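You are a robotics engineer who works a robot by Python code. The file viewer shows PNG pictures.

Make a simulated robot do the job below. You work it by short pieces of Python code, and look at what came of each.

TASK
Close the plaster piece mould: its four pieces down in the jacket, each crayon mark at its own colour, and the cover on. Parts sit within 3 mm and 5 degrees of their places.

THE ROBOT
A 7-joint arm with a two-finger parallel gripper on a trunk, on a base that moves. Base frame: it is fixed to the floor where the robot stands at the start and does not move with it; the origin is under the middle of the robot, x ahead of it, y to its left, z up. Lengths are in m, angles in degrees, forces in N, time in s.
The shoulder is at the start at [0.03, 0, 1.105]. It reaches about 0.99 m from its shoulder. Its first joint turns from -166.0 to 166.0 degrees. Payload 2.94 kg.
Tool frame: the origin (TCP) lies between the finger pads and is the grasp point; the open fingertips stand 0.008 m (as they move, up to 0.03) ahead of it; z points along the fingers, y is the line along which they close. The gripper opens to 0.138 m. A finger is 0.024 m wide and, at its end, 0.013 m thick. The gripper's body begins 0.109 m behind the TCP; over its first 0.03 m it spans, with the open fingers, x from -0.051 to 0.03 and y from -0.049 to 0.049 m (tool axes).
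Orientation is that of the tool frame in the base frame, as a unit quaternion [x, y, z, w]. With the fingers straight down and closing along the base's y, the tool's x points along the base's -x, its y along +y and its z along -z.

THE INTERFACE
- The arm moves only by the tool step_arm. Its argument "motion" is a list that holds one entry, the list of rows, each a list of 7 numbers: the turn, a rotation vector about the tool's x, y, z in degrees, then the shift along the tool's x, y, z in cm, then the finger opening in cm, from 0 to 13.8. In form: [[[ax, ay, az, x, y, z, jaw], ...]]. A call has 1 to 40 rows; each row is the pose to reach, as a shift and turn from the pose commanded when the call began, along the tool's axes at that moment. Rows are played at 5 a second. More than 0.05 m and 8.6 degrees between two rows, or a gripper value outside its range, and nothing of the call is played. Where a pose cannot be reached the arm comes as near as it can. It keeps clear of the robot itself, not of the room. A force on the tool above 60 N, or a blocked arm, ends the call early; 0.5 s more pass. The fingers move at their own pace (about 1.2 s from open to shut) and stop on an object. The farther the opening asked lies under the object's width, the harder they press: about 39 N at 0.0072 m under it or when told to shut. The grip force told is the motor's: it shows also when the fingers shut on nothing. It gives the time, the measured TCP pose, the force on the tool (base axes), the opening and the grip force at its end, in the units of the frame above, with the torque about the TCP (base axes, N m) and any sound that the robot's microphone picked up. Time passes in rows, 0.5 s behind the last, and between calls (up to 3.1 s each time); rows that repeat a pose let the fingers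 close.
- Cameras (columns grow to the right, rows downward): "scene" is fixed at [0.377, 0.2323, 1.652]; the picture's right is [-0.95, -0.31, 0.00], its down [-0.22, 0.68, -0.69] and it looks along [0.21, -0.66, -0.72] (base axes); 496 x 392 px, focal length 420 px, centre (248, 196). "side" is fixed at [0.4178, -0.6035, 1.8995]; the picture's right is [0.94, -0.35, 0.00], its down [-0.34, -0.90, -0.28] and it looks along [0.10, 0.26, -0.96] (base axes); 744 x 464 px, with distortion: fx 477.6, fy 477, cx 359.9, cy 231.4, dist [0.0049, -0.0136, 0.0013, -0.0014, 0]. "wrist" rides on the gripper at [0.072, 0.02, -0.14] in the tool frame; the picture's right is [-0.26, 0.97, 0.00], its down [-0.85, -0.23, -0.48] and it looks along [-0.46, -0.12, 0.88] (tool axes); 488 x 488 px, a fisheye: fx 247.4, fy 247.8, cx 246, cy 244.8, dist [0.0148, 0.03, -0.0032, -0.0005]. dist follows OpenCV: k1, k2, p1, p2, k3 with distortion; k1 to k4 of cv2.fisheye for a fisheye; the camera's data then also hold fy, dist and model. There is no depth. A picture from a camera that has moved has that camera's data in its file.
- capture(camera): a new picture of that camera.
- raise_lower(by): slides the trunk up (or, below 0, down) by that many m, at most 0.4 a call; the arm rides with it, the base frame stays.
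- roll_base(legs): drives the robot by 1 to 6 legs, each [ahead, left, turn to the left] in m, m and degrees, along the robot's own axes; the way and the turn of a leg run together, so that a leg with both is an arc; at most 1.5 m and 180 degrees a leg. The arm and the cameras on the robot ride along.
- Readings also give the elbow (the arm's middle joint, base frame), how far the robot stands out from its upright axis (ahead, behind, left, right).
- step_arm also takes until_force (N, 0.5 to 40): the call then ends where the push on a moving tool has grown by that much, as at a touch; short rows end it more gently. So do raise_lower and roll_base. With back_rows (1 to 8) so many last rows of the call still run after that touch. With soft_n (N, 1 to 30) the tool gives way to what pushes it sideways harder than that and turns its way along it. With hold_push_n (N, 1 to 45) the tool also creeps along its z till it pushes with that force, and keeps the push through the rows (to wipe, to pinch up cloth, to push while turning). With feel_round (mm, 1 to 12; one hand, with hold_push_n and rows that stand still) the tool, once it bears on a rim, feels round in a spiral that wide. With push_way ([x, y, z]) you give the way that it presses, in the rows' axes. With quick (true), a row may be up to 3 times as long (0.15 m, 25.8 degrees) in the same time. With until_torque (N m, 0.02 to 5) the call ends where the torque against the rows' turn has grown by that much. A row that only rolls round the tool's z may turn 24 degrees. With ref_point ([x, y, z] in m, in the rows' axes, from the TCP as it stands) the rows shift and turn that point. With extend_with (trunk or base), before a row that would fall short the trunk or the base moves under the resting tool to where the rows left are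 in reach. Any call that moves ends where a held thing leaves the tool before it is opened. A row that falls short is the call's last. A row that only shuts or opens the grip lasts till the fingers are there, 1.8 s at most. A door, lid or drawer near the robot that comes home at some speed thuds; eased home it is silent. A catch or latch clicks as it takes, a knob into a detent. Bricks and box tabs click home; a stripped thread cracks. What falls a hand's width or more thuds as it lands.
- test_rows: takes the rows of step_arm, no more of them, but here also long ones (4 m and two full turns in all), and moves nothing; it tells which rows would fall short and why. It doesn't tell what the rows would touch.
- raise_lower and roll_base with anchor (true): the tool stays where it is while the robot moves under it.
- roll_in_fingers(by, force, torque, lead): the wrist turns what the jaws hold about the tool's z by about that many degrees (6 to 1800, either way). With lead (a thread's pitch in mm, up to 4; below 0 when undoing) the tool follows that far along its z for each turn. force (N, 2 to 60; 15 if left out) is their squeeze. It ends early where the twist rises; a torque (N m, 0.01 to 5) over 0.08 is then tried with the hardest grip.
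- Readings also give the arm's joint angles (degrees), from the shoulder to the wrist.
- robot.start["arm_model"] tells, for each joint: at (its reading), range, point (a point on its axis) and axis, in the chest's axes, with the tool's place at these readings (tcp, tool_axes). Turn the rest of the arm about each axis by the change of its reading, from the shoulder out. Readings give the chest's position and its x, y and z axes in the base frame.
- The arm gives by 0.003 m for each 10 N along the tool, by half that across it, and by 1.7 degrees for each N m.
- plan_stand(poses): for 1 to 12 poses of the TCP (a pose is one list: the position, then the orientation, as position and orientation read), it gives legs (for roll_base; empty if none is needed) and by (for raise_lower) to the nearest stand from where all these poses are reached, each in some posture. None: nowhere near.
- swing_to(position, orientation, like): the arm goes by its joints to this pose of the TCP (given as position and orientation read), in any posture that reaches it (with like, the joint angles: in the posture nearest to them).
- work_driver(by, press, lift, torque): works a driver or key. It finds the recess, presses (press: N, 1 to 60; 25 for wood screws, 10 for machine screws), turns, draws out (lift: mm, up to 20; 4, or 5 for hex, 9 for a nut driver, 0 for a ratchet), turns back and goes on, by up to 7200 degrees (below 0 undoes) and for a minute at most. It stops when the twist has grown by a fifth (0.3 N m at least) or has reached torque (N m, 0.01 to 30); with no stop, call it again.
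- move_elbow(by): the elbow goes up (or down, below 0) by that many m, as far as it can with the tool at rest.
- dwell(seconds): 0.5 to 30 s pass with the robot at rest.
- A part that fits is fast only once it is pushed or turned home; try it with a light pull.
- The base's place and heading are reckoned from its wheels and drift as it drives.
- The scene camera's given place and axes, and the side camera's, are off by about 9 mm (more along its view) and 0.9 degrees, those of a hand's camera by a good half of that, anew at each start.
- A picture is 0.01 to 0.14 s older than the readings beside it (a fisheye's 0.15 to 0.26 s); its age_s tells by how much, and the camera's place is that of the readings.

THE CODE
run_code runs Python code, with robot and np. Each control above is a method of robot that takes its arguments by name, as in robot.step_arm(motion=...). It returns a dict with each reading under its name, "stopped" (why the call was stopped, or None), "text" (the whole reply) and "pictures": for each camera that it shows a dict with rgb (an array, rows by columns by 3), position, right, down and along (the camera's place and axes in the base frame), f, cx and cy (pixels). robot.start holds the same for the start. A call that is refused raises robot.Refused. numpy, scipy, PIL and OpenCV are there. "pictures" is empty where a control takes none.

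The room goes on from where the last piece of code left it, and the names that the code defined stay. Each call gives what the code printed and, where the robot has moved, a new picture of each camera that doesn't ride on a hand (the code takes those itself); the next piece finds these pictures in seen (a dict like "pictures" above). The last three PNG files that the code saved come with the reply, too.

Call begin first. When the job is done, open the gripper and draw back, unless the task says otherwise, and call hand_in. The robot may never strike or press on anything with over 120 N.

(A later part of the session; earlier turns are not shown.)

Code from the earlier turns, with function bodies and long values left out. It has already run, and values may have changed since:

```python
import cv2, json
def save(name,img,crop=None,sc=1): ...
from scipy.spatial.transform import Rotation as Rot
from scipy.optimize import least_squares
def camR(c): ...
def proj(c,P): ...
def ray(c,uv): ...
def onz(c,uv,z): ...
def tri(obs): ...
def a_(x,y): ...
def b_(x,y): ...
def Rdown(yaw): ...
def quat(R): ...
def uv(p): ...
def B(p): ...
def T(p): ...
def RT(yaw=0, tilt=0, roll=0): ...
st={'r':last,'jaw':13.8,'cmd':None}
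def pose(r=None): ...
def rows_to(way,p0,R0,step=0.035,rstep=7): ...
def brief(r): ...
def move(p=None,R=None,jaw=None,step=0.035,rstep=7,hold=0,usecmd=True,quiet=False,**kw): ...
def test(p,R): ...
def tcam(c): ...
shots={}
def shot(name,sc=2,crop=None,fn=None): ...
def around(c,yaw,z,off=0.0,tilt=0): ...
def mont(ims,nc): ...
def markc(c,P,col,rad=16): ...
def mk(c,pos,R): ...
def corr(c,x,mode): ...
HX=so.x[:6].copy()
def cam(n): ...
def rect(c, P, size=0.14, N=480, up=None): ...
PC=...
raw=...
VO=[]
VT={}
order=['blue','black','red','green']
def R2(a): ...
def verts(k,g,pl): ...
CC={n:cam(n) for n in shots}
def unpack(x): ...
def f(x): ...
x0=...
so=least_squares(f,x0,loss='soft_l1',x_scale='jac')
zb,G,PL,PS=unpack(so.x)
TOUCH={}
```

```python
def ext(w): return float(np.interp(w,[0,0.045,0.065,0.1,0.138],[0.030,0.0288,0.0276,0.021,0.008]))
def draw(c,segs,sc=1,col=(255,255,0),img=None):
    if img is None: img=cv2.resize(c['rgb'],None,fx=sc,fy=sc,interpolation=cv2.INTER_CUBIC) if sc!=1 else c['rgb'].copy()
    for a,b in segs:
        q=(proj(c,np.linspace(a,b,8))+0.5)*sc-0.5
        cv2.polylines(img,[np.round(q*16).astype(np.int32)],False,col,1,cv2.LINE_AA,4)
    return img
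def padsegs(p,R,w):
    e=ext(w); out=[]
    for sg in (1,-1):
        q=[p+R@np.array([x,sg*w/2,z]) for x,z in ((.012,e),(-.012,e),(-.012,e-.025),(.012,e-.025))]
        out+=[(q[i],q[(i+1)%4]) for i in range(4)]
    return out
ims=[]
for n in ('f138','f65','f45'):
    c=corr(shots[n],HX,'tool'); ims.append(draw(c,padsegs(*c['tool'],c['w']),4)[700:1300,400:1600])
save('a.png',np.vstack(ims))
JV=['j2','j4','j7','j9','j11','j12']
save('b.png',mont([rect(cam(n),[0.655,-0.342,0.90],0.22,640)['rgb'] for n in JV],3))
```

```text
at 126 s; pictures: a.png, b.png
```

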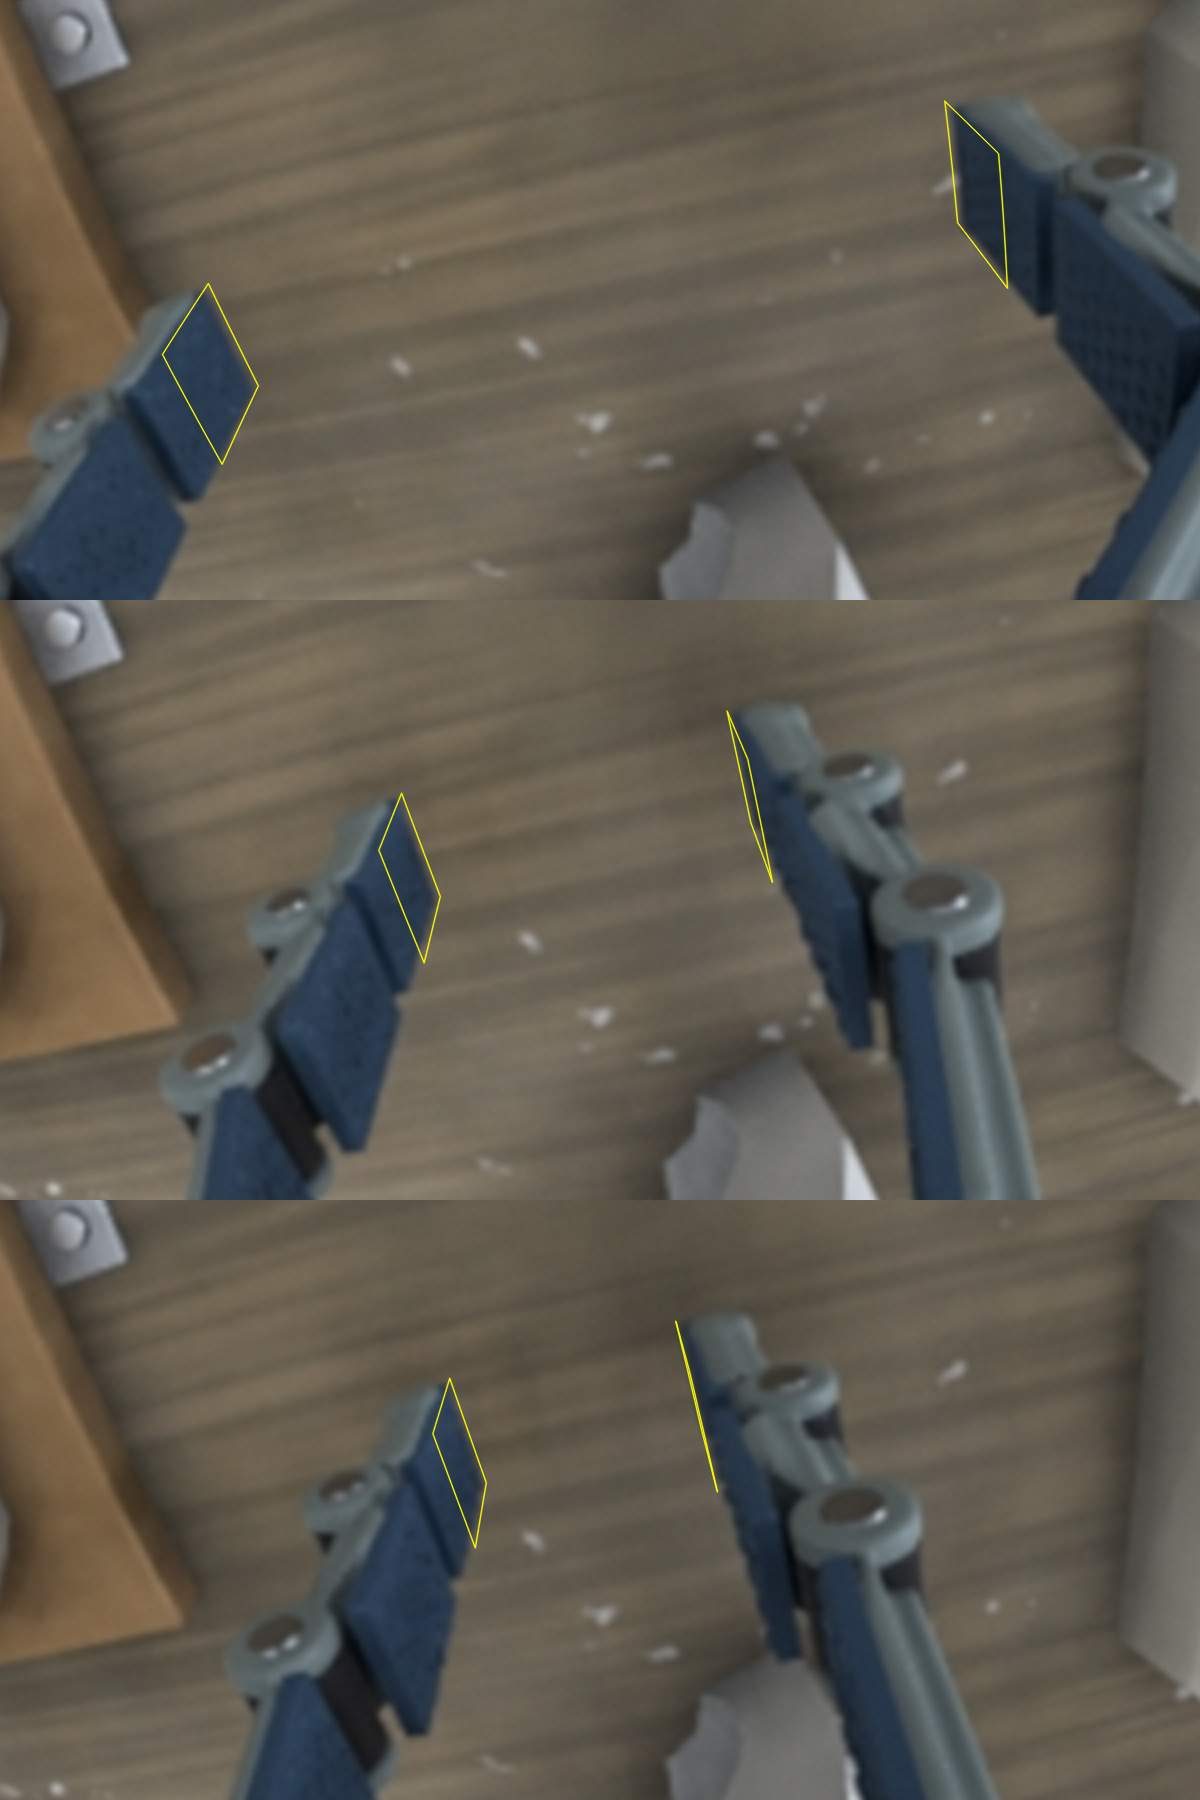

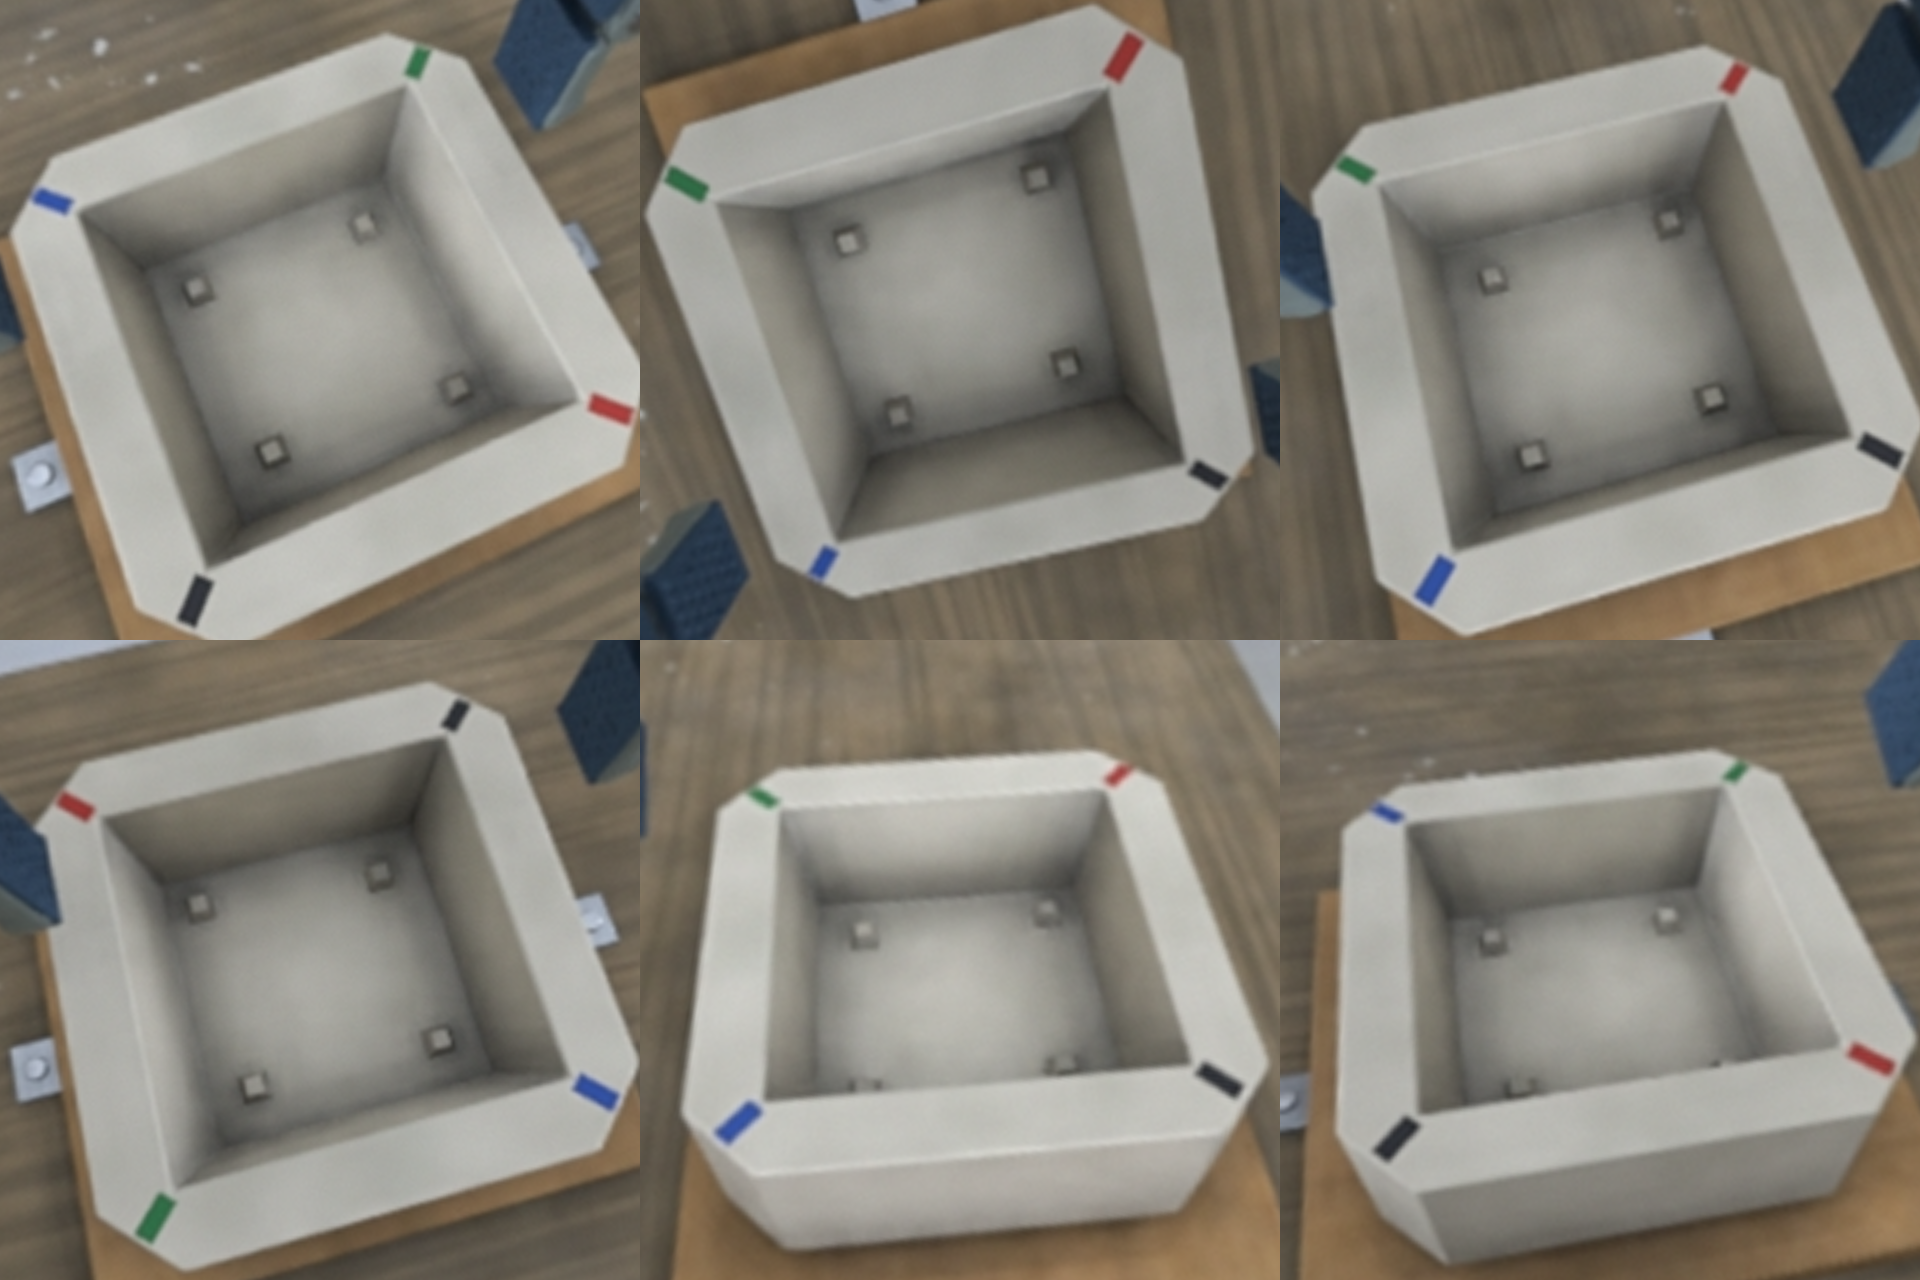

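```python
rawJ="""
j2 Rblue 78,215 Rgreen 407,86 Rred 579,401 Rblack 208,570 Fblue 146,270 Fgreen 385,181 Fblack 242,522 Fred 497,408 Pblue 196,288 Pgreen 363,225 Pred 455,387 Pblack 271,451
j4 Rgreen 717,203 Rred 1109,87 Rblack 1184,462 Rblue 836,542 Fgreen 793,210 Fred 1068,130 Fblack 1124,395 Fblue 868,456 Pgreen 848,241 Pred 1036,177 Pblack 1066,364 Pblue 898,412
j7 Rgreen 1380,184 Rred 1726,99 Rblack 1851,436 Rblue 1452,551 Fgreen 1441,250 Fred 1692,193 Fblack 1777,432 Fblue 1494,514 Pgreen 1492,277 Pred 1668,219 Pblack 1712,398 Pblue 1532,455
j9 Rred 101,819 Rblack 446,737 Rblue 569,1076 Rgreen 175,1188 Fred 163,883 Fblack 413,825 Fblue 494,1069 Fgreen 221,1143 Pred 199,905 Pblack 379,873 Pblue 440,1040 Pgreen 254,1086
j11 Rgreen 779,809 Rred 1105,788 Rblack 1192,1064 Rblue 765,1102 Fgreen 820,902 Fred 1073,888 Pgreen 863,932 Pred 1047,911
j12 Rblue 1406,825 Rgreen 1722,786 Rred 1840,1046 Rblack 1420,1115 Fblue 1452,917 Fgreen 1699,886 Pblue 1492,939 Pgreen 1667,917"""
JO=[]
for line in rawJ.strip().split('\n'):
    w_=line.split(); n=w_[0]; c=cam(n); rc=rect(c,[0.655,-0.342,0.90],0.22,640)
    for k,xy in zip(w_[1::2],w_[2::2]):
        q=np.array([float(a)%640 for a in xy.split(',')])-0.5
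        JO.append((n,k,proj(c,c['position']+ray(rc,q))[0]))
JP={}
for t in 'RFP':
    for col in order:
        p,e=tri([(cam(n),q) for n,k,q in JO if k==t+col]); JP[t+col]=p; print(t,col,p,np.round(max(e),1))
Jc=np.mean([JP['R'+c] for c in order],0)
Jyaw=np.mean([((np.degrees(np.arctan2(*(JP['R'+c]-Jc)[1::-1]))-45-90*k+180)%360-180) for k,c in enumerate(order)])
print(Jc,Jyaw)
for t in 'RFP':
    print(t,[(R2(-Jyaw-90*k)@(JP[t+c]-Jc)*1000).round(1).tolist() for k,c in enumerate(order)])
def rcav(z): return np.interp(z,[0,.008,.022,.035,.05,.062,.07,.078],[.0237,.031,.037,.035,.027,.0205,.0195,.0209])
def inside(k,X,m=0):
    H,hm,a0,am,a1,rt,rb,gap=G; x,y,z=X.T
    a=np.interp(z,[0,hm,H],[a0,am,a1]); o,s_,t=PL[k]; o2,s2,t2=PL[(k+1)%4]
    return (z>=0)&(z<=H)&(x<a)&(y<a)&(y>o+s_*z+t*x+gap)&(-x<o2+s2*z+t2*y-gap)&(np.hypot(x,y)>rcav(z))
gx=np.arange(-.03,.062,.001); Xg=np.stack(np.meshgrid(gx,gx,np.arange(.0005,.078,.001)),-1).reshape(-1,3)
COM={}
for k,col in enumerate(order):
    m=inside(k,Xg); COM[col]=Xg[m].mean(0); print(col,m.sum()/1000,'cm3',COM[col]*1000)
```

```text
R blue [ 0.7151 -0.2821  0.92  ] 1.1
R black [ 0.5955 -0.2812  0.9207] 0.6
R red [ 0.5941 -0.4004  0.9211] 1.3
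R green [ 0.714  -0.4013  0.9206] 1.0
F blue [ 0.7073 -0.2913  0.8764] 1.9
F black [ 0.6044 -0.2901  0.8767] 1.2
F red [ 0.6028 -0.3914  0.8764] 2.1
F green [ 0.7046 -0.3929  0.8775] 1.3
P blue [ 0.6908 -0.3067  0.8781] 0.9
P black [ 0.6226 -0.3089  0.8787] 0.8
P red [ 0.6165 -0.3798  0.8789] 0.9
P green [ 0.6887 -0.3761  0.8786] 0.8
[ 0.6547 -0.3412  0.9206] -0.5036185511230613
R [[59.9, 59.7, -0.6], [59.5, 59.7, 0.1], [60.0, 59.7, 0.5], [59.5, 59.9, -0.0]]
F [[52.2, 50.4, -44.2], [50.7, 50.8, -43.9], [51.5, 50.6, -44.2], [51.3, 50.3, -43.1]]
P [[35.8, 34.9, -42.5], [32.0, 32.4, -41.9], [37.9, 38.9, -41.7], [34.6, 34.3, -42.0]]
blue 160.23 cm3 [34.5821 33.818  39.2859]
black 228.988 cm3 [30.3351 30.5278 41.7166]
red 167.332 cm3 [32.4099 34.924  41.6428]
green 214.895 cm3 [30.3268 31.9301 43.3705]
at 126 s; pictures: none, as the robot has not moved
```

```python
from scipy.ndimage import map_coordinates, gaussian_filter
MK=np.array([0.0385,0.069,0.0027])  # mark: r0, r1, half width
def edges(k,g=None,pl=None,mkp=None):
    g=G if g is None else g; pl=PL if pl is None else pl; mkp=MK if mkp is None else mkp
    v=verts(k,g,pl)
    E=[(v[a],v[b]) for a,b in [('Ct','At'),('At','Ait'),('Ct','Bt'),('Bt','Bit'),('Ct','Cm'),('At','Am'),('Bt','Bm'),('Cm','Cb'),('Am','Ab'),('Bm','Bb'),('Cm','Am'),('Cm','Bm'),('Cb','Ab'),('Ab','Aib'),('Cb','Bb'),('Bb','Bib')]]
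    d=np.array([1,1,0])/2**.5; n=np.array([-1,1,0])/2**.5; z=np.array([0,0,g[0]+0.0002])
    q=[z+d*mkp[0]+n*mkp[2],z+d*mkp[1]+n*mkp[2],z+d*mkp[1]-n*mkp[2],z+d*mkp[0]-n*mkp[2]]
    return E+[(q[i],q[(i+1)%4]) for i in range(4)]
def occl(k,pose_,c,Xw,m=0.0006):
    p,R=pose_; Xl=(Xw-p)@R; cl=(c['position']-p)@R
    d=cl-Xl; d/=np.linalg.norm(d,axis=1)[:,None]
    ts=np.arange(0.002,0.13,0.0015); Q=Xl[:,None]+d[:,None]*ts[None,:,None]
    return inside(k,Q.reshape(-1,3)).reshape(len(Xl),-1).any(1)
def jocc(c,Xw):
    R=R2(Jyaw); Xl=(Xw-Jc)@R; cl=(c['position']-Jc)@R
    d=cl-Xl; d/=np.linalg.norm(d,axis=1)[:,None]
    ts=np.arange(0.001,0.13,0.0015); Q=Xl[:,None]+d[:,None]*ts[None,:,None]
    a=np.maximum(abs(Q[...,0]),abs(Q[...,1]))
    return ((Q[...,2]<0)&(a>0.0597+0.17*Q[...,2])&(a<0.08)).any(1)
def prep(c):
    if '_l' not in c:
        im=c['rgb'].astype(float); c['_l']=gaussian_filter(im@np.array([.3,.59,.11]),0.5)
        r,g,b=[gaussian_filter(im[...,i],0.7) for i in range(3)]
        fm=((b-r>14)&(g-r>8))|(im.max(2)<12)
        fm=cv2.morphologyEx(fm.astype(np.uint8),cv2.MORPH_OPEN,np.ones((3,3),np.uint8))
        c['_f']=cv2.dilate(fm,np.ones((5,5),np.uint8))>0
    return c
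def measure(k,pose_,c,rng=3.0,others=(),thr=7,jack=False,E=None):
    prep(c); p,R=pose_; E=E or edges(k); out=[]
    for ei,(a,b) in enumerate(E):
        L=np.linalg.norm(b-a); n=max(1,int(L/0.003))
        t=(np.arange(n)+.5)/n; t=0.1+0.8*t
        X=(a+(b-a)*t[:,None])@R.T+p
        vis=~occl(k,pose_,c,X) if k is not None else np.ones(n,bool)
        for ko,po in others: vis&=~occl(ko,po,c,X)
        if jack: vis&=~jocc(c,X)
        q=proj(c,X); dq=proj(c,X+R@(b-a)*0.01)-q
        if np.linalg.norm(dq[0])*100<3: continue
        nn=np.stack([-dq[:,1],dq[:,0]],1); nn/=np.linalg.norm(nn,axis=1)[:,None]
        rr=min(rng,2.0) if (k is not None and ei>=16) else rng
        ss=np.arange(-rr,rr+.01,0.25)
        for i in np.where(vis)[0]:
            x,y=np.round(q[i]).astype(int)
            if not(6<x<c['rgb'].shape[1]-6 and 6<y<c['rgb'].shape[0]-6): continue
            if c['_f'][y,x] and not (k==0 and ei>=16): continue
            def samp(o): 
                Z=q[i]+nn[i]*(ss+o)[:,None]; return map_coordinates(c['_l'],[Z[:,1],Z[:,0]],order=1)
            gr=np.abs(samp(.75)-samp(-.75))/1.5; j=np.argmax(gr)
            if gr[j]<thr or j==0 or j==len(ss)-1: continue
            wv=np.clip(gr-0.7*gr[j],0,None)*(abs(ss-ss[j])<1.3); s_=(wv*ss).sum()/wv.sum()
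            out.append((ei,t[i],*(q[i]+nn[i]*s_),*nn[i]))
    return np.array(out).reshape(-1,6)
def eres(E,pose_,c,m):
    if len(m)==0: return np.zeros(0)
    p,R=pose_; A=np.array([e[0] for e in E])[m[:,0].astype(int)]; Bq=np.array([e[1] for e in E])[m[:,0].astype(int)]
    return ((proj(c,(A+(Bq-A)*m[:,1:2])@R.T+p)-m[:,2:4])*m[:,4:6]).sum(1)
def tablepose(k): return (np.array([PS[k,0],PS[k,1],zb]),R2(PS[k,2]))
views={0:['g4','b0','b1','b2','b3','b4'],1:['p%d'%i for i in range(14)],2:['p%d'%i for i in range(14)],3:['g%d'%i for i in range(6)]+['f138']}
CC={n:cam(n) for n in shots}
allv=sorted({n for v in views.values() for n in v})
DC={n:np.zeros(3) for n in allv}
def camd(n,d): 
    c=dict(CC[n]); c['position']=c['position']+d; return c
for n in allv: prep(CC[n])
for it in range(3):
    MS=[(k,n,measure(k,tablepose(k),camd(n,DC[n]),3 if it==0 else 2,others=[(j,tablepose(j)) for j in range(4) if j!=k and {j,k}=={1,2}])) for k in range(4) for n in views[k]]
    def f(x):
        zb,g,pl,ps=unpack(x); dc=x[36:].reshape(-1,3)
        E=[edges(k,g,pl,x[33:36]) for k in range(4)]
        return np.concatenate([eres(E[k],(np.array([ps[k,0],ps[k,1],zb]),R2(ps[k,2])),camd(n,dc[allv.index(n)]),m) for k,n,m in MS]+[dc.ravel()/0.0006,(g[5:7]-[.0209,.0237])*1e4,[(zb-0.8405)/0.0003]])
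    x0=np.r_[zb,G,PL.ravel(),PS.ravel(),MK,np.concatenate([DC[n] for n in allv])]
    so=least_squares(f,x0,loss='soft_l1',f_scale=0.4,x_scale='jac',max_nfev=12)
    zb,G,PL,PS=unpack(so.x); MK=so.x[33:36]; DC=dict(zip(allv,so.x[36:].reshape(-1,3)))
    print(len(so.fun),np.sqrt((so.fun**2).mean()),np.median(abs(so.fun)))
print(zb,G,MK); print(PL); print(PS)
def wsegs(k,pose_): return [(pose_[1]@a+pose_[0],pose_[1]@b+pose_[0]) for a,b in edges(k)]
def over(c,items,center,size=0.14,N=480):
    rc=rect(c,center,size,N); img=rc['rgb'].copy()
    for k,po in items:
        for a,b in wsegs(k,po):
            X=np.linspace(a,b,14); vis=~occl(k,po,c,X)
            for ko,p2 in items:
                if ko!=k: vis&=~occl(ko,p2,c,X)
            vis&=~jocc(c,X)
            for q in proj(rc,X[vis]): cv2.circle(img,tuple(np.round(q*16).astype(int).tolist()),16,(255,0,255),-1,cv2.LINE_AA,4)
    return img
save('a.png',mont([over(camd(n,DC[n]),[(k,tablepose(k))],PC[order[k]]) for k,n in ((0,'b2'),(0,'b4'),(1,'p12'),(2,'p7'),(3,'g2'),(3,'g0'))],3))
```

```text
5196 0.5690462867786952 0.1606100855038033
5207 0.38963676154252863 0.14249038213504317
5408 0.3987969506273575 0.14687210351813418
0.8404651323510678 [ 0.078   0.0444  0.0384  0.0466  0.0411  0.0209  0.0237 -0.013 ] [0.0177 0.0493 0.0027]
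[[-0.0041  0.157   0.1362]
 [ 0.0037 -0.1585 -0.1697]
 [ 0.0094 -0.1658  0.209 ]
 [ 0.0047 -0.1564 -0.0579]]
[[   0.9517    0.1063   24.6099]
 [   0.6108    0.1149 -142.3318]
 [   0.618    -0.0104 -154.1376]
 [   0.8316   -0.1208   11.9567]]
at 126 s; pictures: a.png
```

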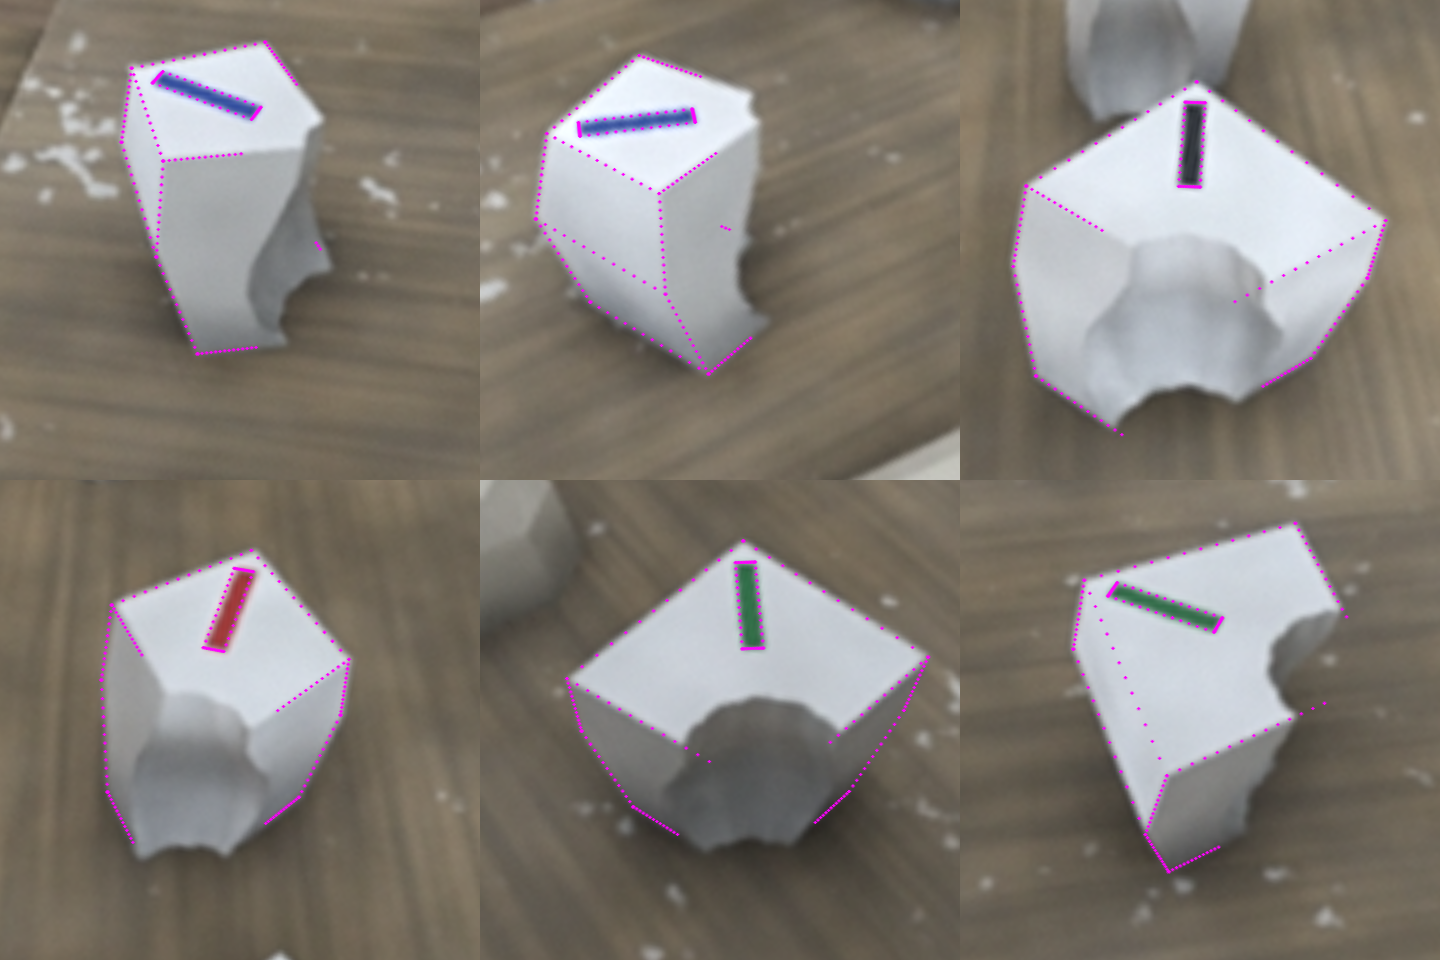

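```python
zb=0.8404; G=np.array([0.078,0.0450,0.052,0.0600,0.0545,0.0209,0.0237,0.0005]); MK=np.array([0.0368,0.0684,0.0027])
PL=np.array([[-0.0058,0.1569,0.1369],[0.0056,-0.1543,-0.1714],[0.0071,-0.1646,0.1973],[0.0062,-0.155,-0.069]])
PS=np.array([[0.9446,0.0881,24.57],[0.613,0.1338,-142.16],[0.6239,0.0077,-153.96],[0.822,-0.137,11.74]])
for it in range(3):
    MS=[(k,n,measure(k,tablepose(k),camd(n,DC[n]),2.5 if it==0 else 2,others=[(j,tablepose(j)) for j in range(4) if j!=k and {j,k}=={1,2}])) for k in range(4) for n in views[k]]
    def f(x):
        zb,g,pl,ps=unpack(x); dc=x[36:].reshape(-1,3)
        E=[edges(k,g,pl,x[33:36]) for k in range(4)]; Vv=[verts(k,g,pl) for k in range(4)]
        ex=[]
        for col,n,kk,q in VO:
            if 'i' in kk:
                k=order.index(col); ex.append(0.5*(proj(camd(n,dc[allv.index(n)]),R2(ps[k,2])@Vv[k][kk]+[ps[k,0],ps[k,1],zb])[0]-q))
        return np.concatenate([eres(E[k],(np.array([ps[k,0],ps[k,1],zb]),R2(ps[k,2])),camd(n,dc[allv.index(n)]),m) for k,n,m in MS]+ex+[dc.ravel()/0.0006,[(zb-0.8405)/0.0003]])
    x0=np.r_[zb,G,PL.ravel(),PS.ravel(),MK,np.concatenate([DC[n] for n in allv])]
    so=least_squares(f,x0,loss='soft_l1',f_scale=0.4,x_scale='jac',max_nfev=10)
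    zb,G,PL,PS=unpack(so.x); MK=so.x[33:36]; DC=dict(zip(allv,so.x[36:].reshape(-1,3)))
    print(len(so.fun),np.sqrt((so.fun**2).mean()),np.median(abs(so.fun)))
print(zb,G,MK); print(PL); print(PS)
save('a.png',mont([over(camd(n,DC[n]),[(k,tablepose(k))],PC[order[k]]) for k,n in ((0,'b2'),(0,'b4'),(1,'p12'),(2,'p7'),(3,'g2'),(3,'g0'))],3))
```

```text
5456 0.44584227849368996 0.14840101480870485
5453 0.3953061907318997 0.14623940824302434
5450 0.3941370750825458 0.14626000121391952
0.8404657706642404 [0.078  0.0444 0.0522 0.0604 0.0548 0.0212 0.0238 0.0007] [0.0372 0.0687 0.0027]
[[-0.0063  0.1571  0.1425]
 [ 0.006  -0.1578 -0.1696]
 [ 0.0064 -0.1657  0.2113]
 [ 0.0059 -0.1563 -0.066 ]]
[[   0.945     0.0881   24.6623]
 [   0.6133    0.1342 -142.3671]
 [   0.6244    0.008  -154.1741]
 [   0.8211   -0.137    11.9355]]
at 126 s; pictures: a.png
```

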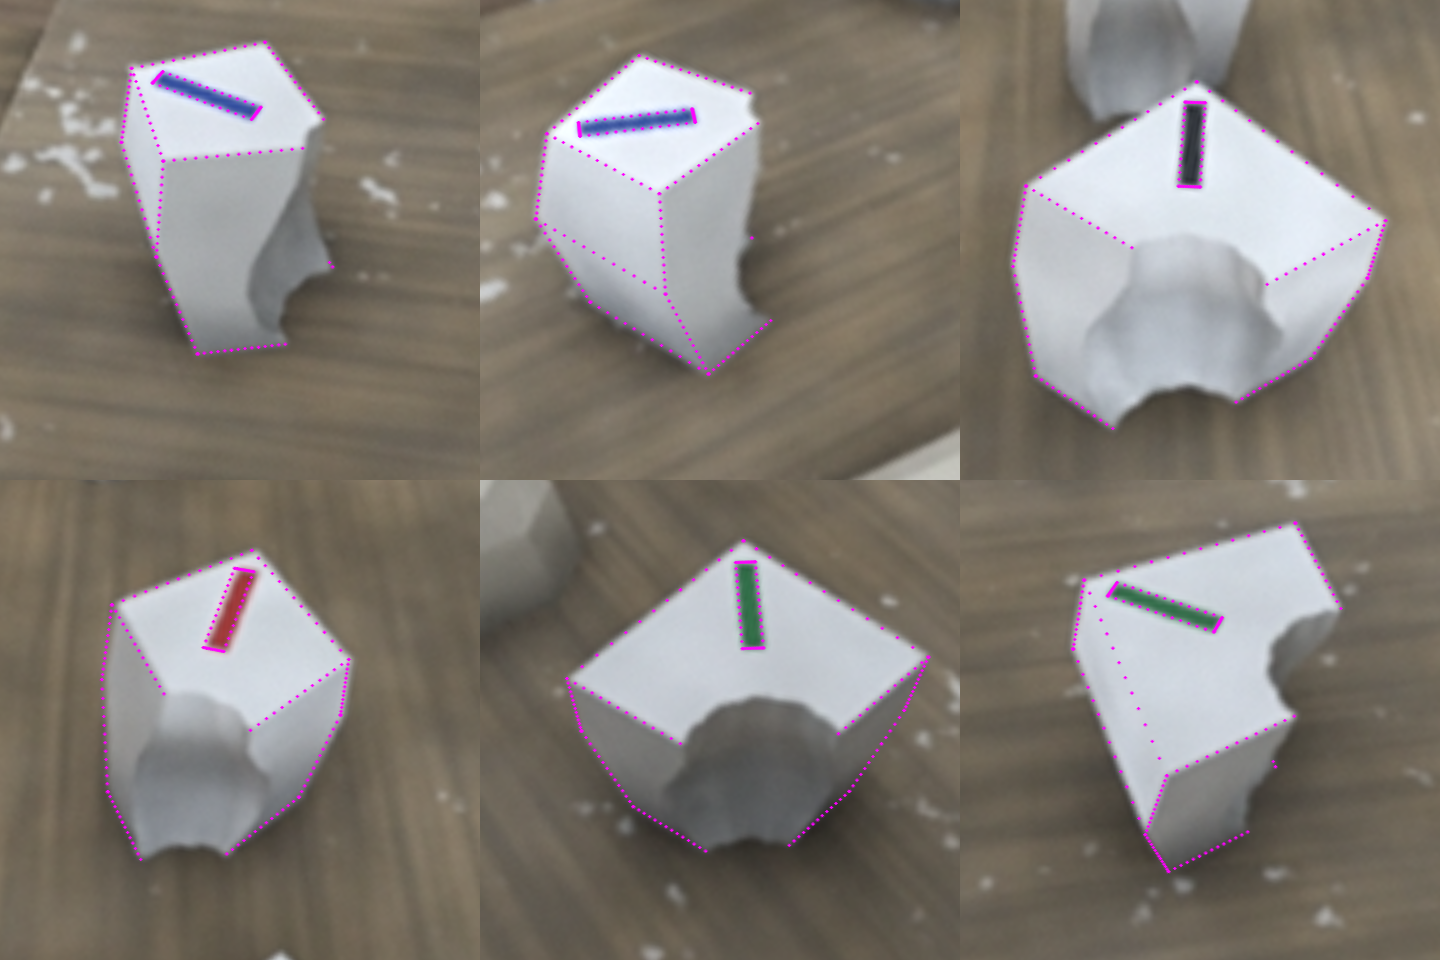

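```python
def fitpose(k,po,cs,dof='all',others=(),jack=False,rngs=(4,2.5,2,1.5),sig=(0.003,3),E=None,prior=None):
    E_=E or edges(k); p,R=po; c0=COM[order[k]] if k is not None else np.zeros(3)
    pr=prior or po
    def ap(x,base):
        x6=x if dof=='all' else (np.r_[x[:2],0,0,0,x[2]] if dof=='flat' else np.r_[x[:3],0,0,x[3]])
        p,R=base; Rn=Rot.from_rotvec(x6[3:]).as_matrix()@R
        return (p+R@c0+x6[:3]-Rn@c0,Rn)
    nx={'all':6,'flat':3,'lev':4}[dof]; cur=po
    for rng in rngs:
        ms=[measure(k,cur,c,rng,others,jack=jack,E=E_) for c in cs]
        def f(x):
            q=ap(x,cur)
            return np.concatenate([eres(E_,q,c,m) for c,m in zip(cs,ms)]+[(q[0]+q[1]@c0-pr[0]-pr[1]@c0)/sig[0]*0.5,Rot.from_matrix(q[1]@pr[1].T).as_rotvec(degrees=True)/sig[1]*0.5])
        so=least_squares(f,np.zeros(nx),loss='soft_l1',f_scale=0.4,x_scale=0.001)
        cur=ap(so.x,cur)
    return cur,(len(so.fun)-6,round(float(np.median(abs(so.fun))),2))
def dpose(k,a,b):
    c0=COM[order[k]] if k is not None else np.zeros(3)
    return 'dmm %s ddeg %s'%(((a[0]+a[1]@c0-b[0]-b[1]@c0)*1000).round(1),Rot.from_matrix(a[1]@b[1].T).as_rotvec(degrees=True).round(1))
def mul(a,b): return (a[0]+a[1]@b[0],a[1]@b[1])
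def inv(a): return (-a[1].T@a[0],a[1].T)
def seat(k): return (np.array([Jc[0],Jc[1],Jc[2]-0.0442]),R2(Jyaw+90*k))
Rl=RT(4.0,30); w0=0.0507
GL={0:(np.array([0.034,0.0335,0.053])-Rl@np.array([0.011,0,ext(w0)]),Rl)}
gp=mul(tablepose(0),GL[0]); sp=mul(seat(0),GL[0]); print(gp[0],sp[0])
Z=np.array([0,0,1.])
for p,R in ((gp[0]+0.06*Z,gp[1]),gp,(gp[0]+0.12*Z,gp[1]),sp,(sp[0]+0.1*Z,sp[1])): print(test(p,R))
move([0.76,-0.05,1.02],RT(10,10),jaw=8.0)
move(gp[0]+0.07*Z,gp[1],hold=2)
shot('B0'); c=cam('B0')
po,info=fitpose(0,tablepose(0),[c],'flat'); print(info,dpose(0,po,tablepose(0)))
save('a.png',np.hstack([cv2.resize(c['rgb'],(720,720)),over(c,[(0,po)],PC['blue'],0.16,720)]))
```

```text
[0.9577 0.1305 0.9236] [ 0.6843 -0.3083  0.9595]
every row is in reach
every row is in reach
every row is in reach
every row is in reach
every row is in reach
p [ 0.7613 -0.0496  1.0204] yaw 10.5 z [ 0.168  0.023 -0.986] F [0.3 0.3 0.6] M [ 0.03  0.   -0.03] w 0.0803 gf 0.0 stop None J [-21.0, 30.9, -25.6, 85.9, 17.0, 56.9, -19.4] {}
p [0.9566 0.1321 0.9921] yaw 28.9 z [ 0.433  0.236 -0.87 ] F [ 0.4  0.2 -0.3] M [-0.02 -0.04 -0.01] w 0.0803 gf 0.0 stop None J [-18.3, 59.2, -14.3, 42.6, 25.1, 52.0, -26.2] {}
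(115, 0.09) dmm [-0.4 -0.3  0. ] ddeg [ 0.   0.  -0.4]
at 129 s; pictures: scene, side, a.png
```

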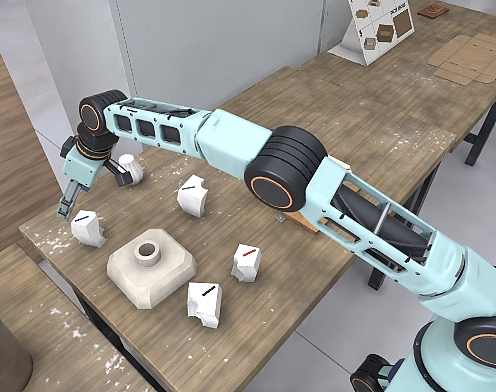

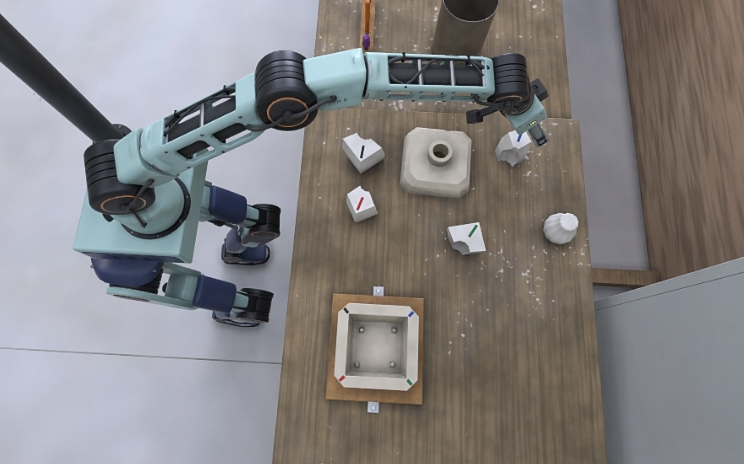

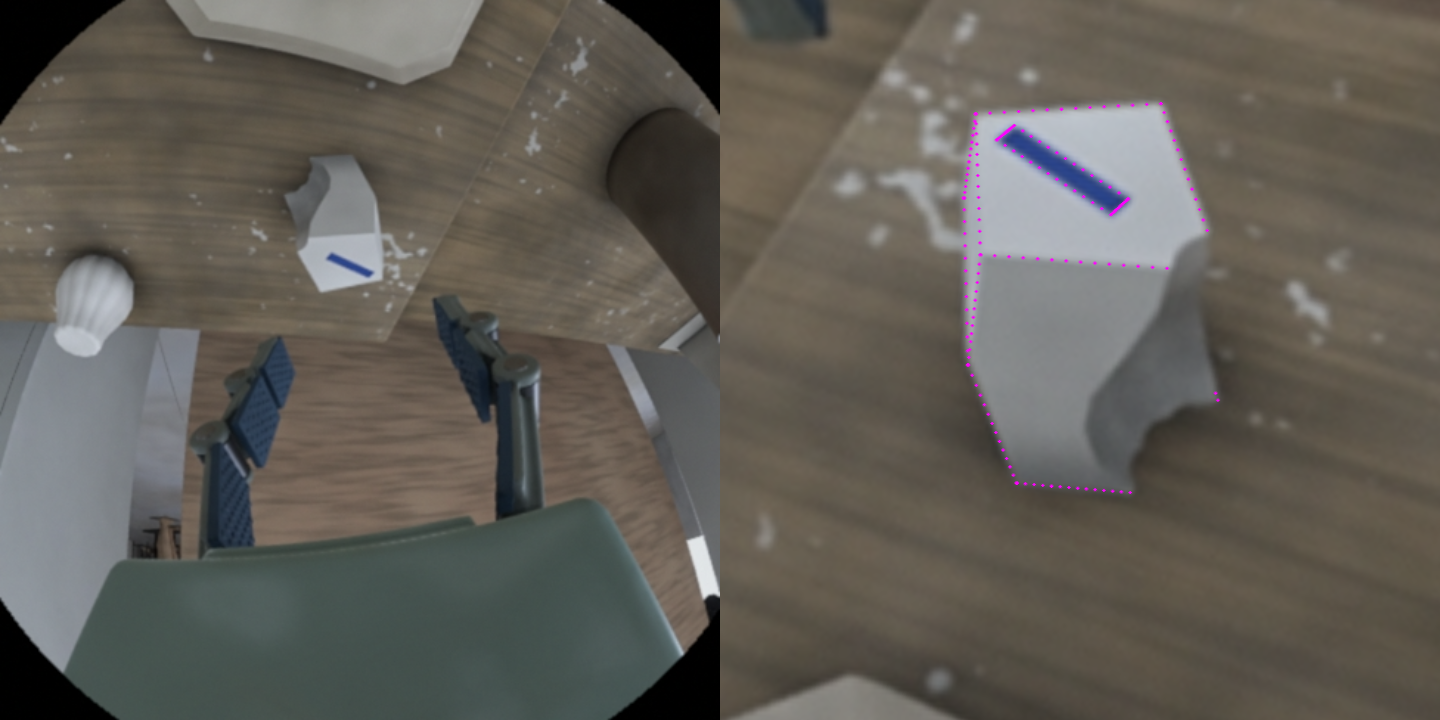

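```python
def camT(n): return corr(shots[n],HX,'tool')
def relfit(k,n,po,dof='all',**kw):
    c=camT(n); q,info=fitpose(k,po,[c],dof,**kw)
    return q,mul(inv(q),c['tool']),info,c
def gdiff(g,g0): return 'tool in piece frame: dmm %s ddeg %s'%(((g[0]-g0[0])*1000).round(1),Rot.from_matrix(g[1]@g0[1].T).as_rotvec(degrees=True).round(1))
move(gp[0]+0.035*Z,gp[1],step=0.015)
move(gp[0],gp[1],step=0.004,until_force=4,hold=2)
shot('B1')
q,g,info,c=relfit(0,'B1',tablepose(0),'flat'); print(info,dpose(0,q,tablepose(0)),gdiff(g,GL[0]))
save('a.png',np.hstack([cv2.resize(c['rgb'],(720,720)),over(c,[(0,q)],PC['blue'],0.16,720)]))
```

```text
p [0.9557 0.1309 0.9573] yaw 28.9 z [ 0.433  0.237 -0.87 ] F [-0.6 -0.7  0.7] M [ 0.01 -0.01 -0.01] w 0.0803 gf 0.0 stop None J [-18.1, 60.4, -13.1, 45.9, 25.6, 47.5, -27.9] {}
p [0.956 0.132 0.922] yaw 28.8 z [ 0.434  0.236 -0.87 ] F [ 0.3 -0.7 -0.4] M [-0.01 -0.01 -0.01] w 0.0803 gf 0.0 stop None J [-17.9, 62.5, -12.1, 47.5, 25.9, 43.8, -29.1] {}
(117, 0.2) dmm [-1.6  0.1  0. ] ddeg [0.  0.  0.2] tool in piece frame: dmm [ 0.5  1.5 -1.6] ddeg [-0.2  0.4 -0. ]
at 132 s; pictures: scene, side, a.png
```

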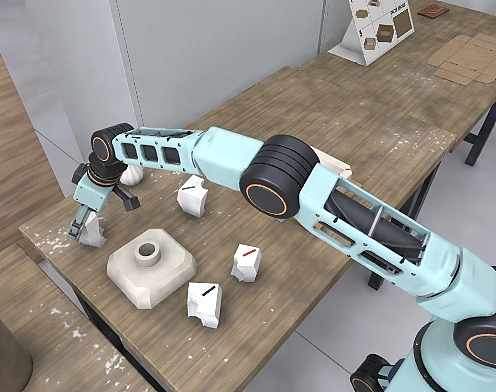

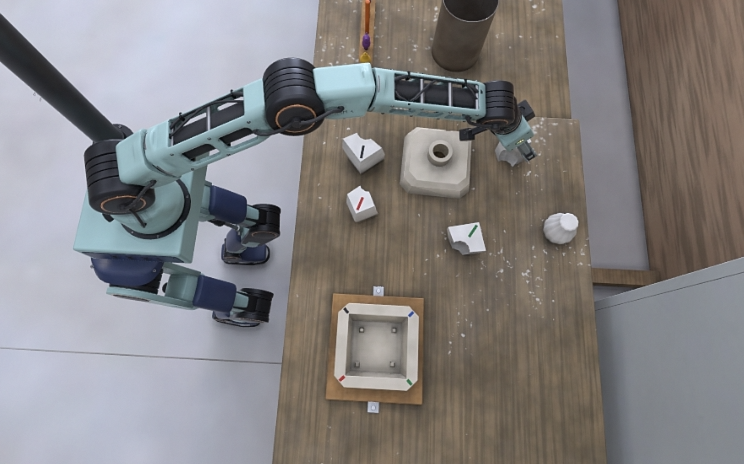

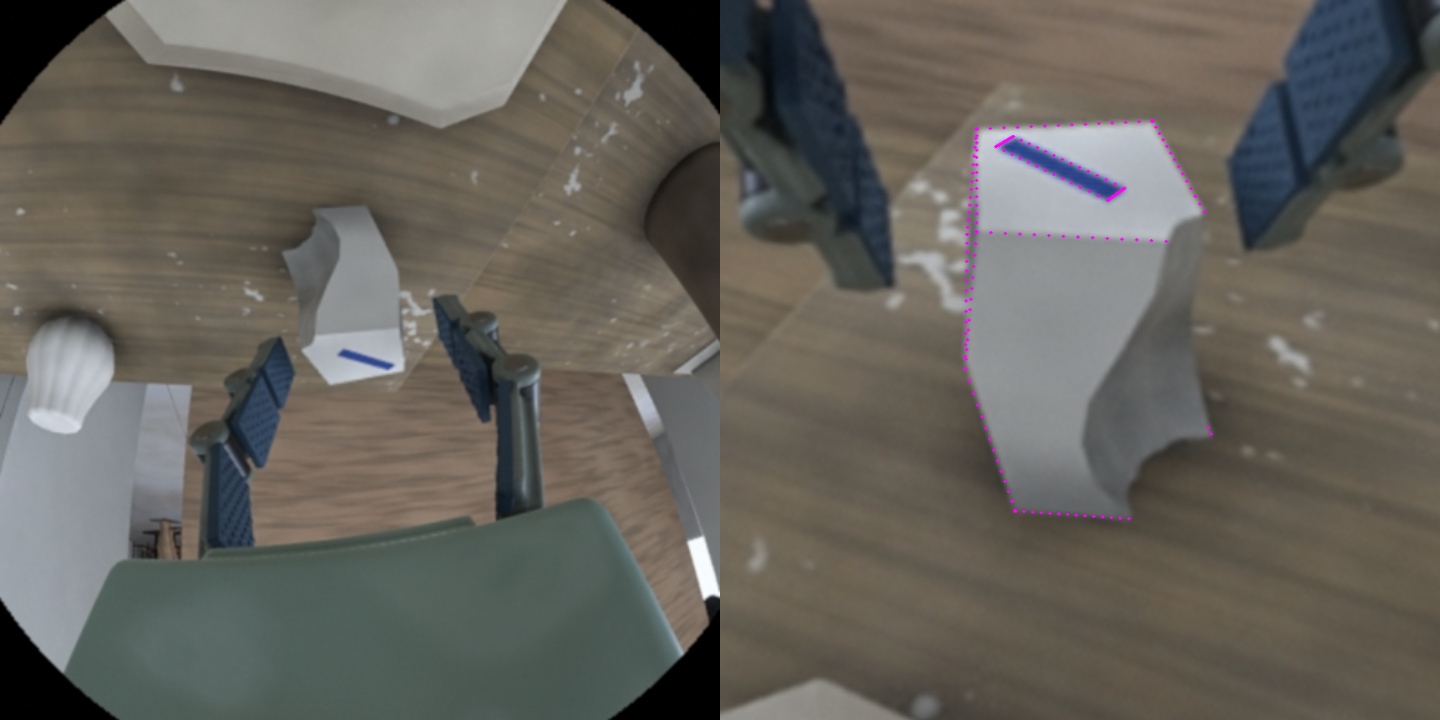

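```python
pc,Rc=st['cmd']
move(pc+q[1]@np.array([-0.0005,-0.0013,0.001]),Rc,jaw=6.0,hold=1)
move(jaw=5.4,hold=0); move(jaw=4.5,hold=3)
shot('B2')
q,g,info,c=relfit(0,'B2',q,'all'); print(info,dpose(0,q,tablepose(0)),gdiff(g,GL[0]))
save('a.png',np.hstack([cv2.resize(c['rgb'],(720,720)),over(c,[(0,q)],PC['blue'],0.16,720)]))
```

```text
p [0.9568 0.13   0.9235] yaw 28.8 z [ 0.434  0.236 -0.87 ] F [0.1 0.1 0.3] M [ 0.02  0.01 -0.03] w 0.0605 gf 0.1 stop None J [-17.7, 62.3, -12.0, 47.7, 25.9, 43.8, -29.2] {}
p [0.9568 0.13   0.9235] yaw 28.8 z [ 0.434  0.236 -0.87 ] F [ 0.3  1.1 -0.4] M [-0.03  0.02 -0.04] w 0.0542 gf 0.6 stop None J [-17.7, 62.3, -12.0, 47.7, 25.9, 43.8, -29.2] {}
p [0.9565 0.1302 0.9236] yaw 28.9 z [ 0.433  0.236 -0.87 ] F [0.5 1.  0.1] M [0.03 0.03 0.  ] w 0.0512 gf 23.1 stop None J [-17.8, 62.3, -12.0, 47.7, 25.9, 43.7, -29.2] {}
(110, 0.17) dmm [-0.6 -0.1  0.9] ddeg [-1.   0.1 -0.9] tool in piece frame: dmm [-1.  -0.7 -1. ] ddeg [ 0.6 -0.1  1.1]
at 135 s; pictures: scene, side, a.png
```

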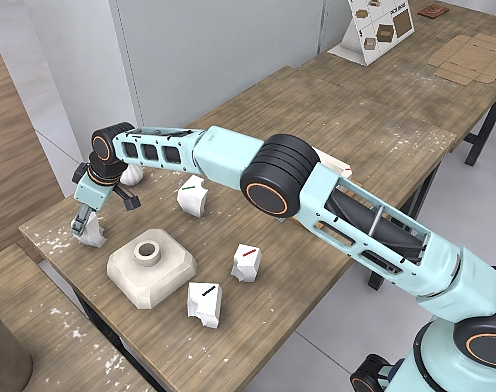

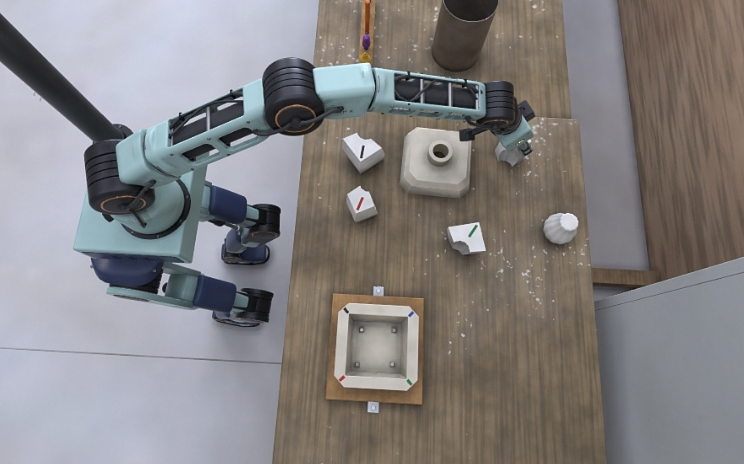

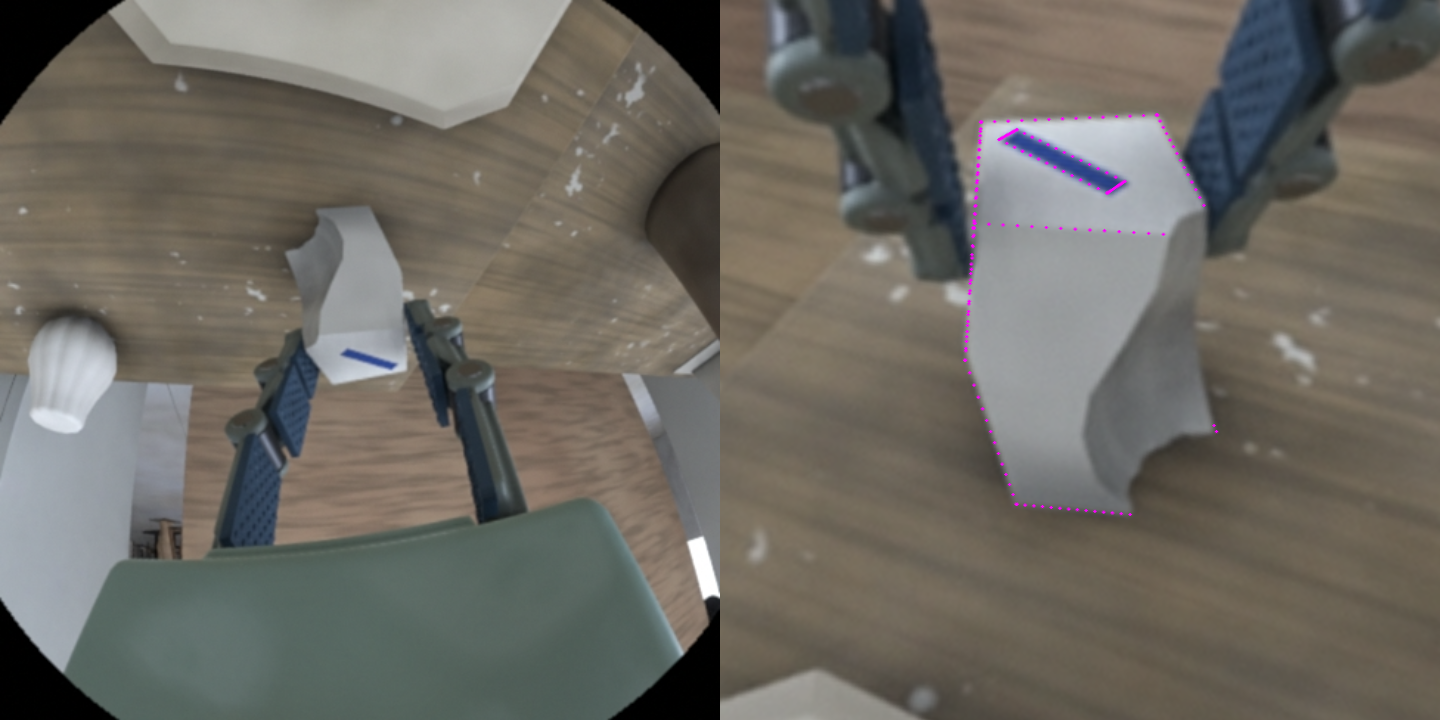

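```python
g_b2=g
pc,Rc=st['cmd']
move(pc+0.008*Z,Rc,step=0.002,hold=3)
def inhand(k,n,g,fn='a.png',others=(),jack=False,rngs=(5,3,2,1.5),size=0.16):
    shot(n); t=shots[n]['tool']; po=mul(t,inv(g))
    q,g2,info,c=relfit(k,n,po,'all',others=others,jack=jack,rngs=rngs)
    print(info,'moved in hand:',dpose(k,q,po),'piece z axis',q[1][:,2].round(3),'bottom z %.4f'%q[0][2])
    if fn: save(fn,np.hstack([cv2.resize(c['rgb'],(720,720)),over(c,[(k,q)]+list(others),q[0]+q[1]@COM[order[k]],size,720)]))
    return q,g2
q,g=inhand(0,'B3',g)
r=robot.dwell(seconds=2); st['r']=r; brief(r)
q,g=inhand(0,'B4',g)
```

```text
p [0.9576 0.1297 0.9318] yaw 28.9 z [ 0.433  0.236 -0.87 ] F [ 0.4 -0.4 -1. ] M [-0.04 -0.02 -0.02] w 0.0512 gf 23.4 stop None J [-17.8, 61.9, -12.2, 47.1, 25.6, 44.8, -28.8] {}
(75, 0.08) moved in hand: dmm [-0.1 -0.2  0. ] ddeg [-0.3  0.2 -0.3] piece z axis [0.006 0.022 1.   ] bottom z 0.8508
p [0.9576 0.1298 0.9317] yaw 28.9 z [ 0.433  0.236 -0.87 ] F [-0.2  1.  -0.8] M [-0.    0.03 -0.02] w 0.0512 gf 23.8 stop None J [-17.8, 61.9, -12.2, 47.1, 25.6, 44.8, -28.8] {}
(75, 0.08) moved in hand: dmm [ 0.  0. -0.] ddeg [0.1 0.  0.1] piece z axis [0.006 0.021 1.   ] bottom z 0.8506
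at 139 s; pictures: scene, side, a.png
```

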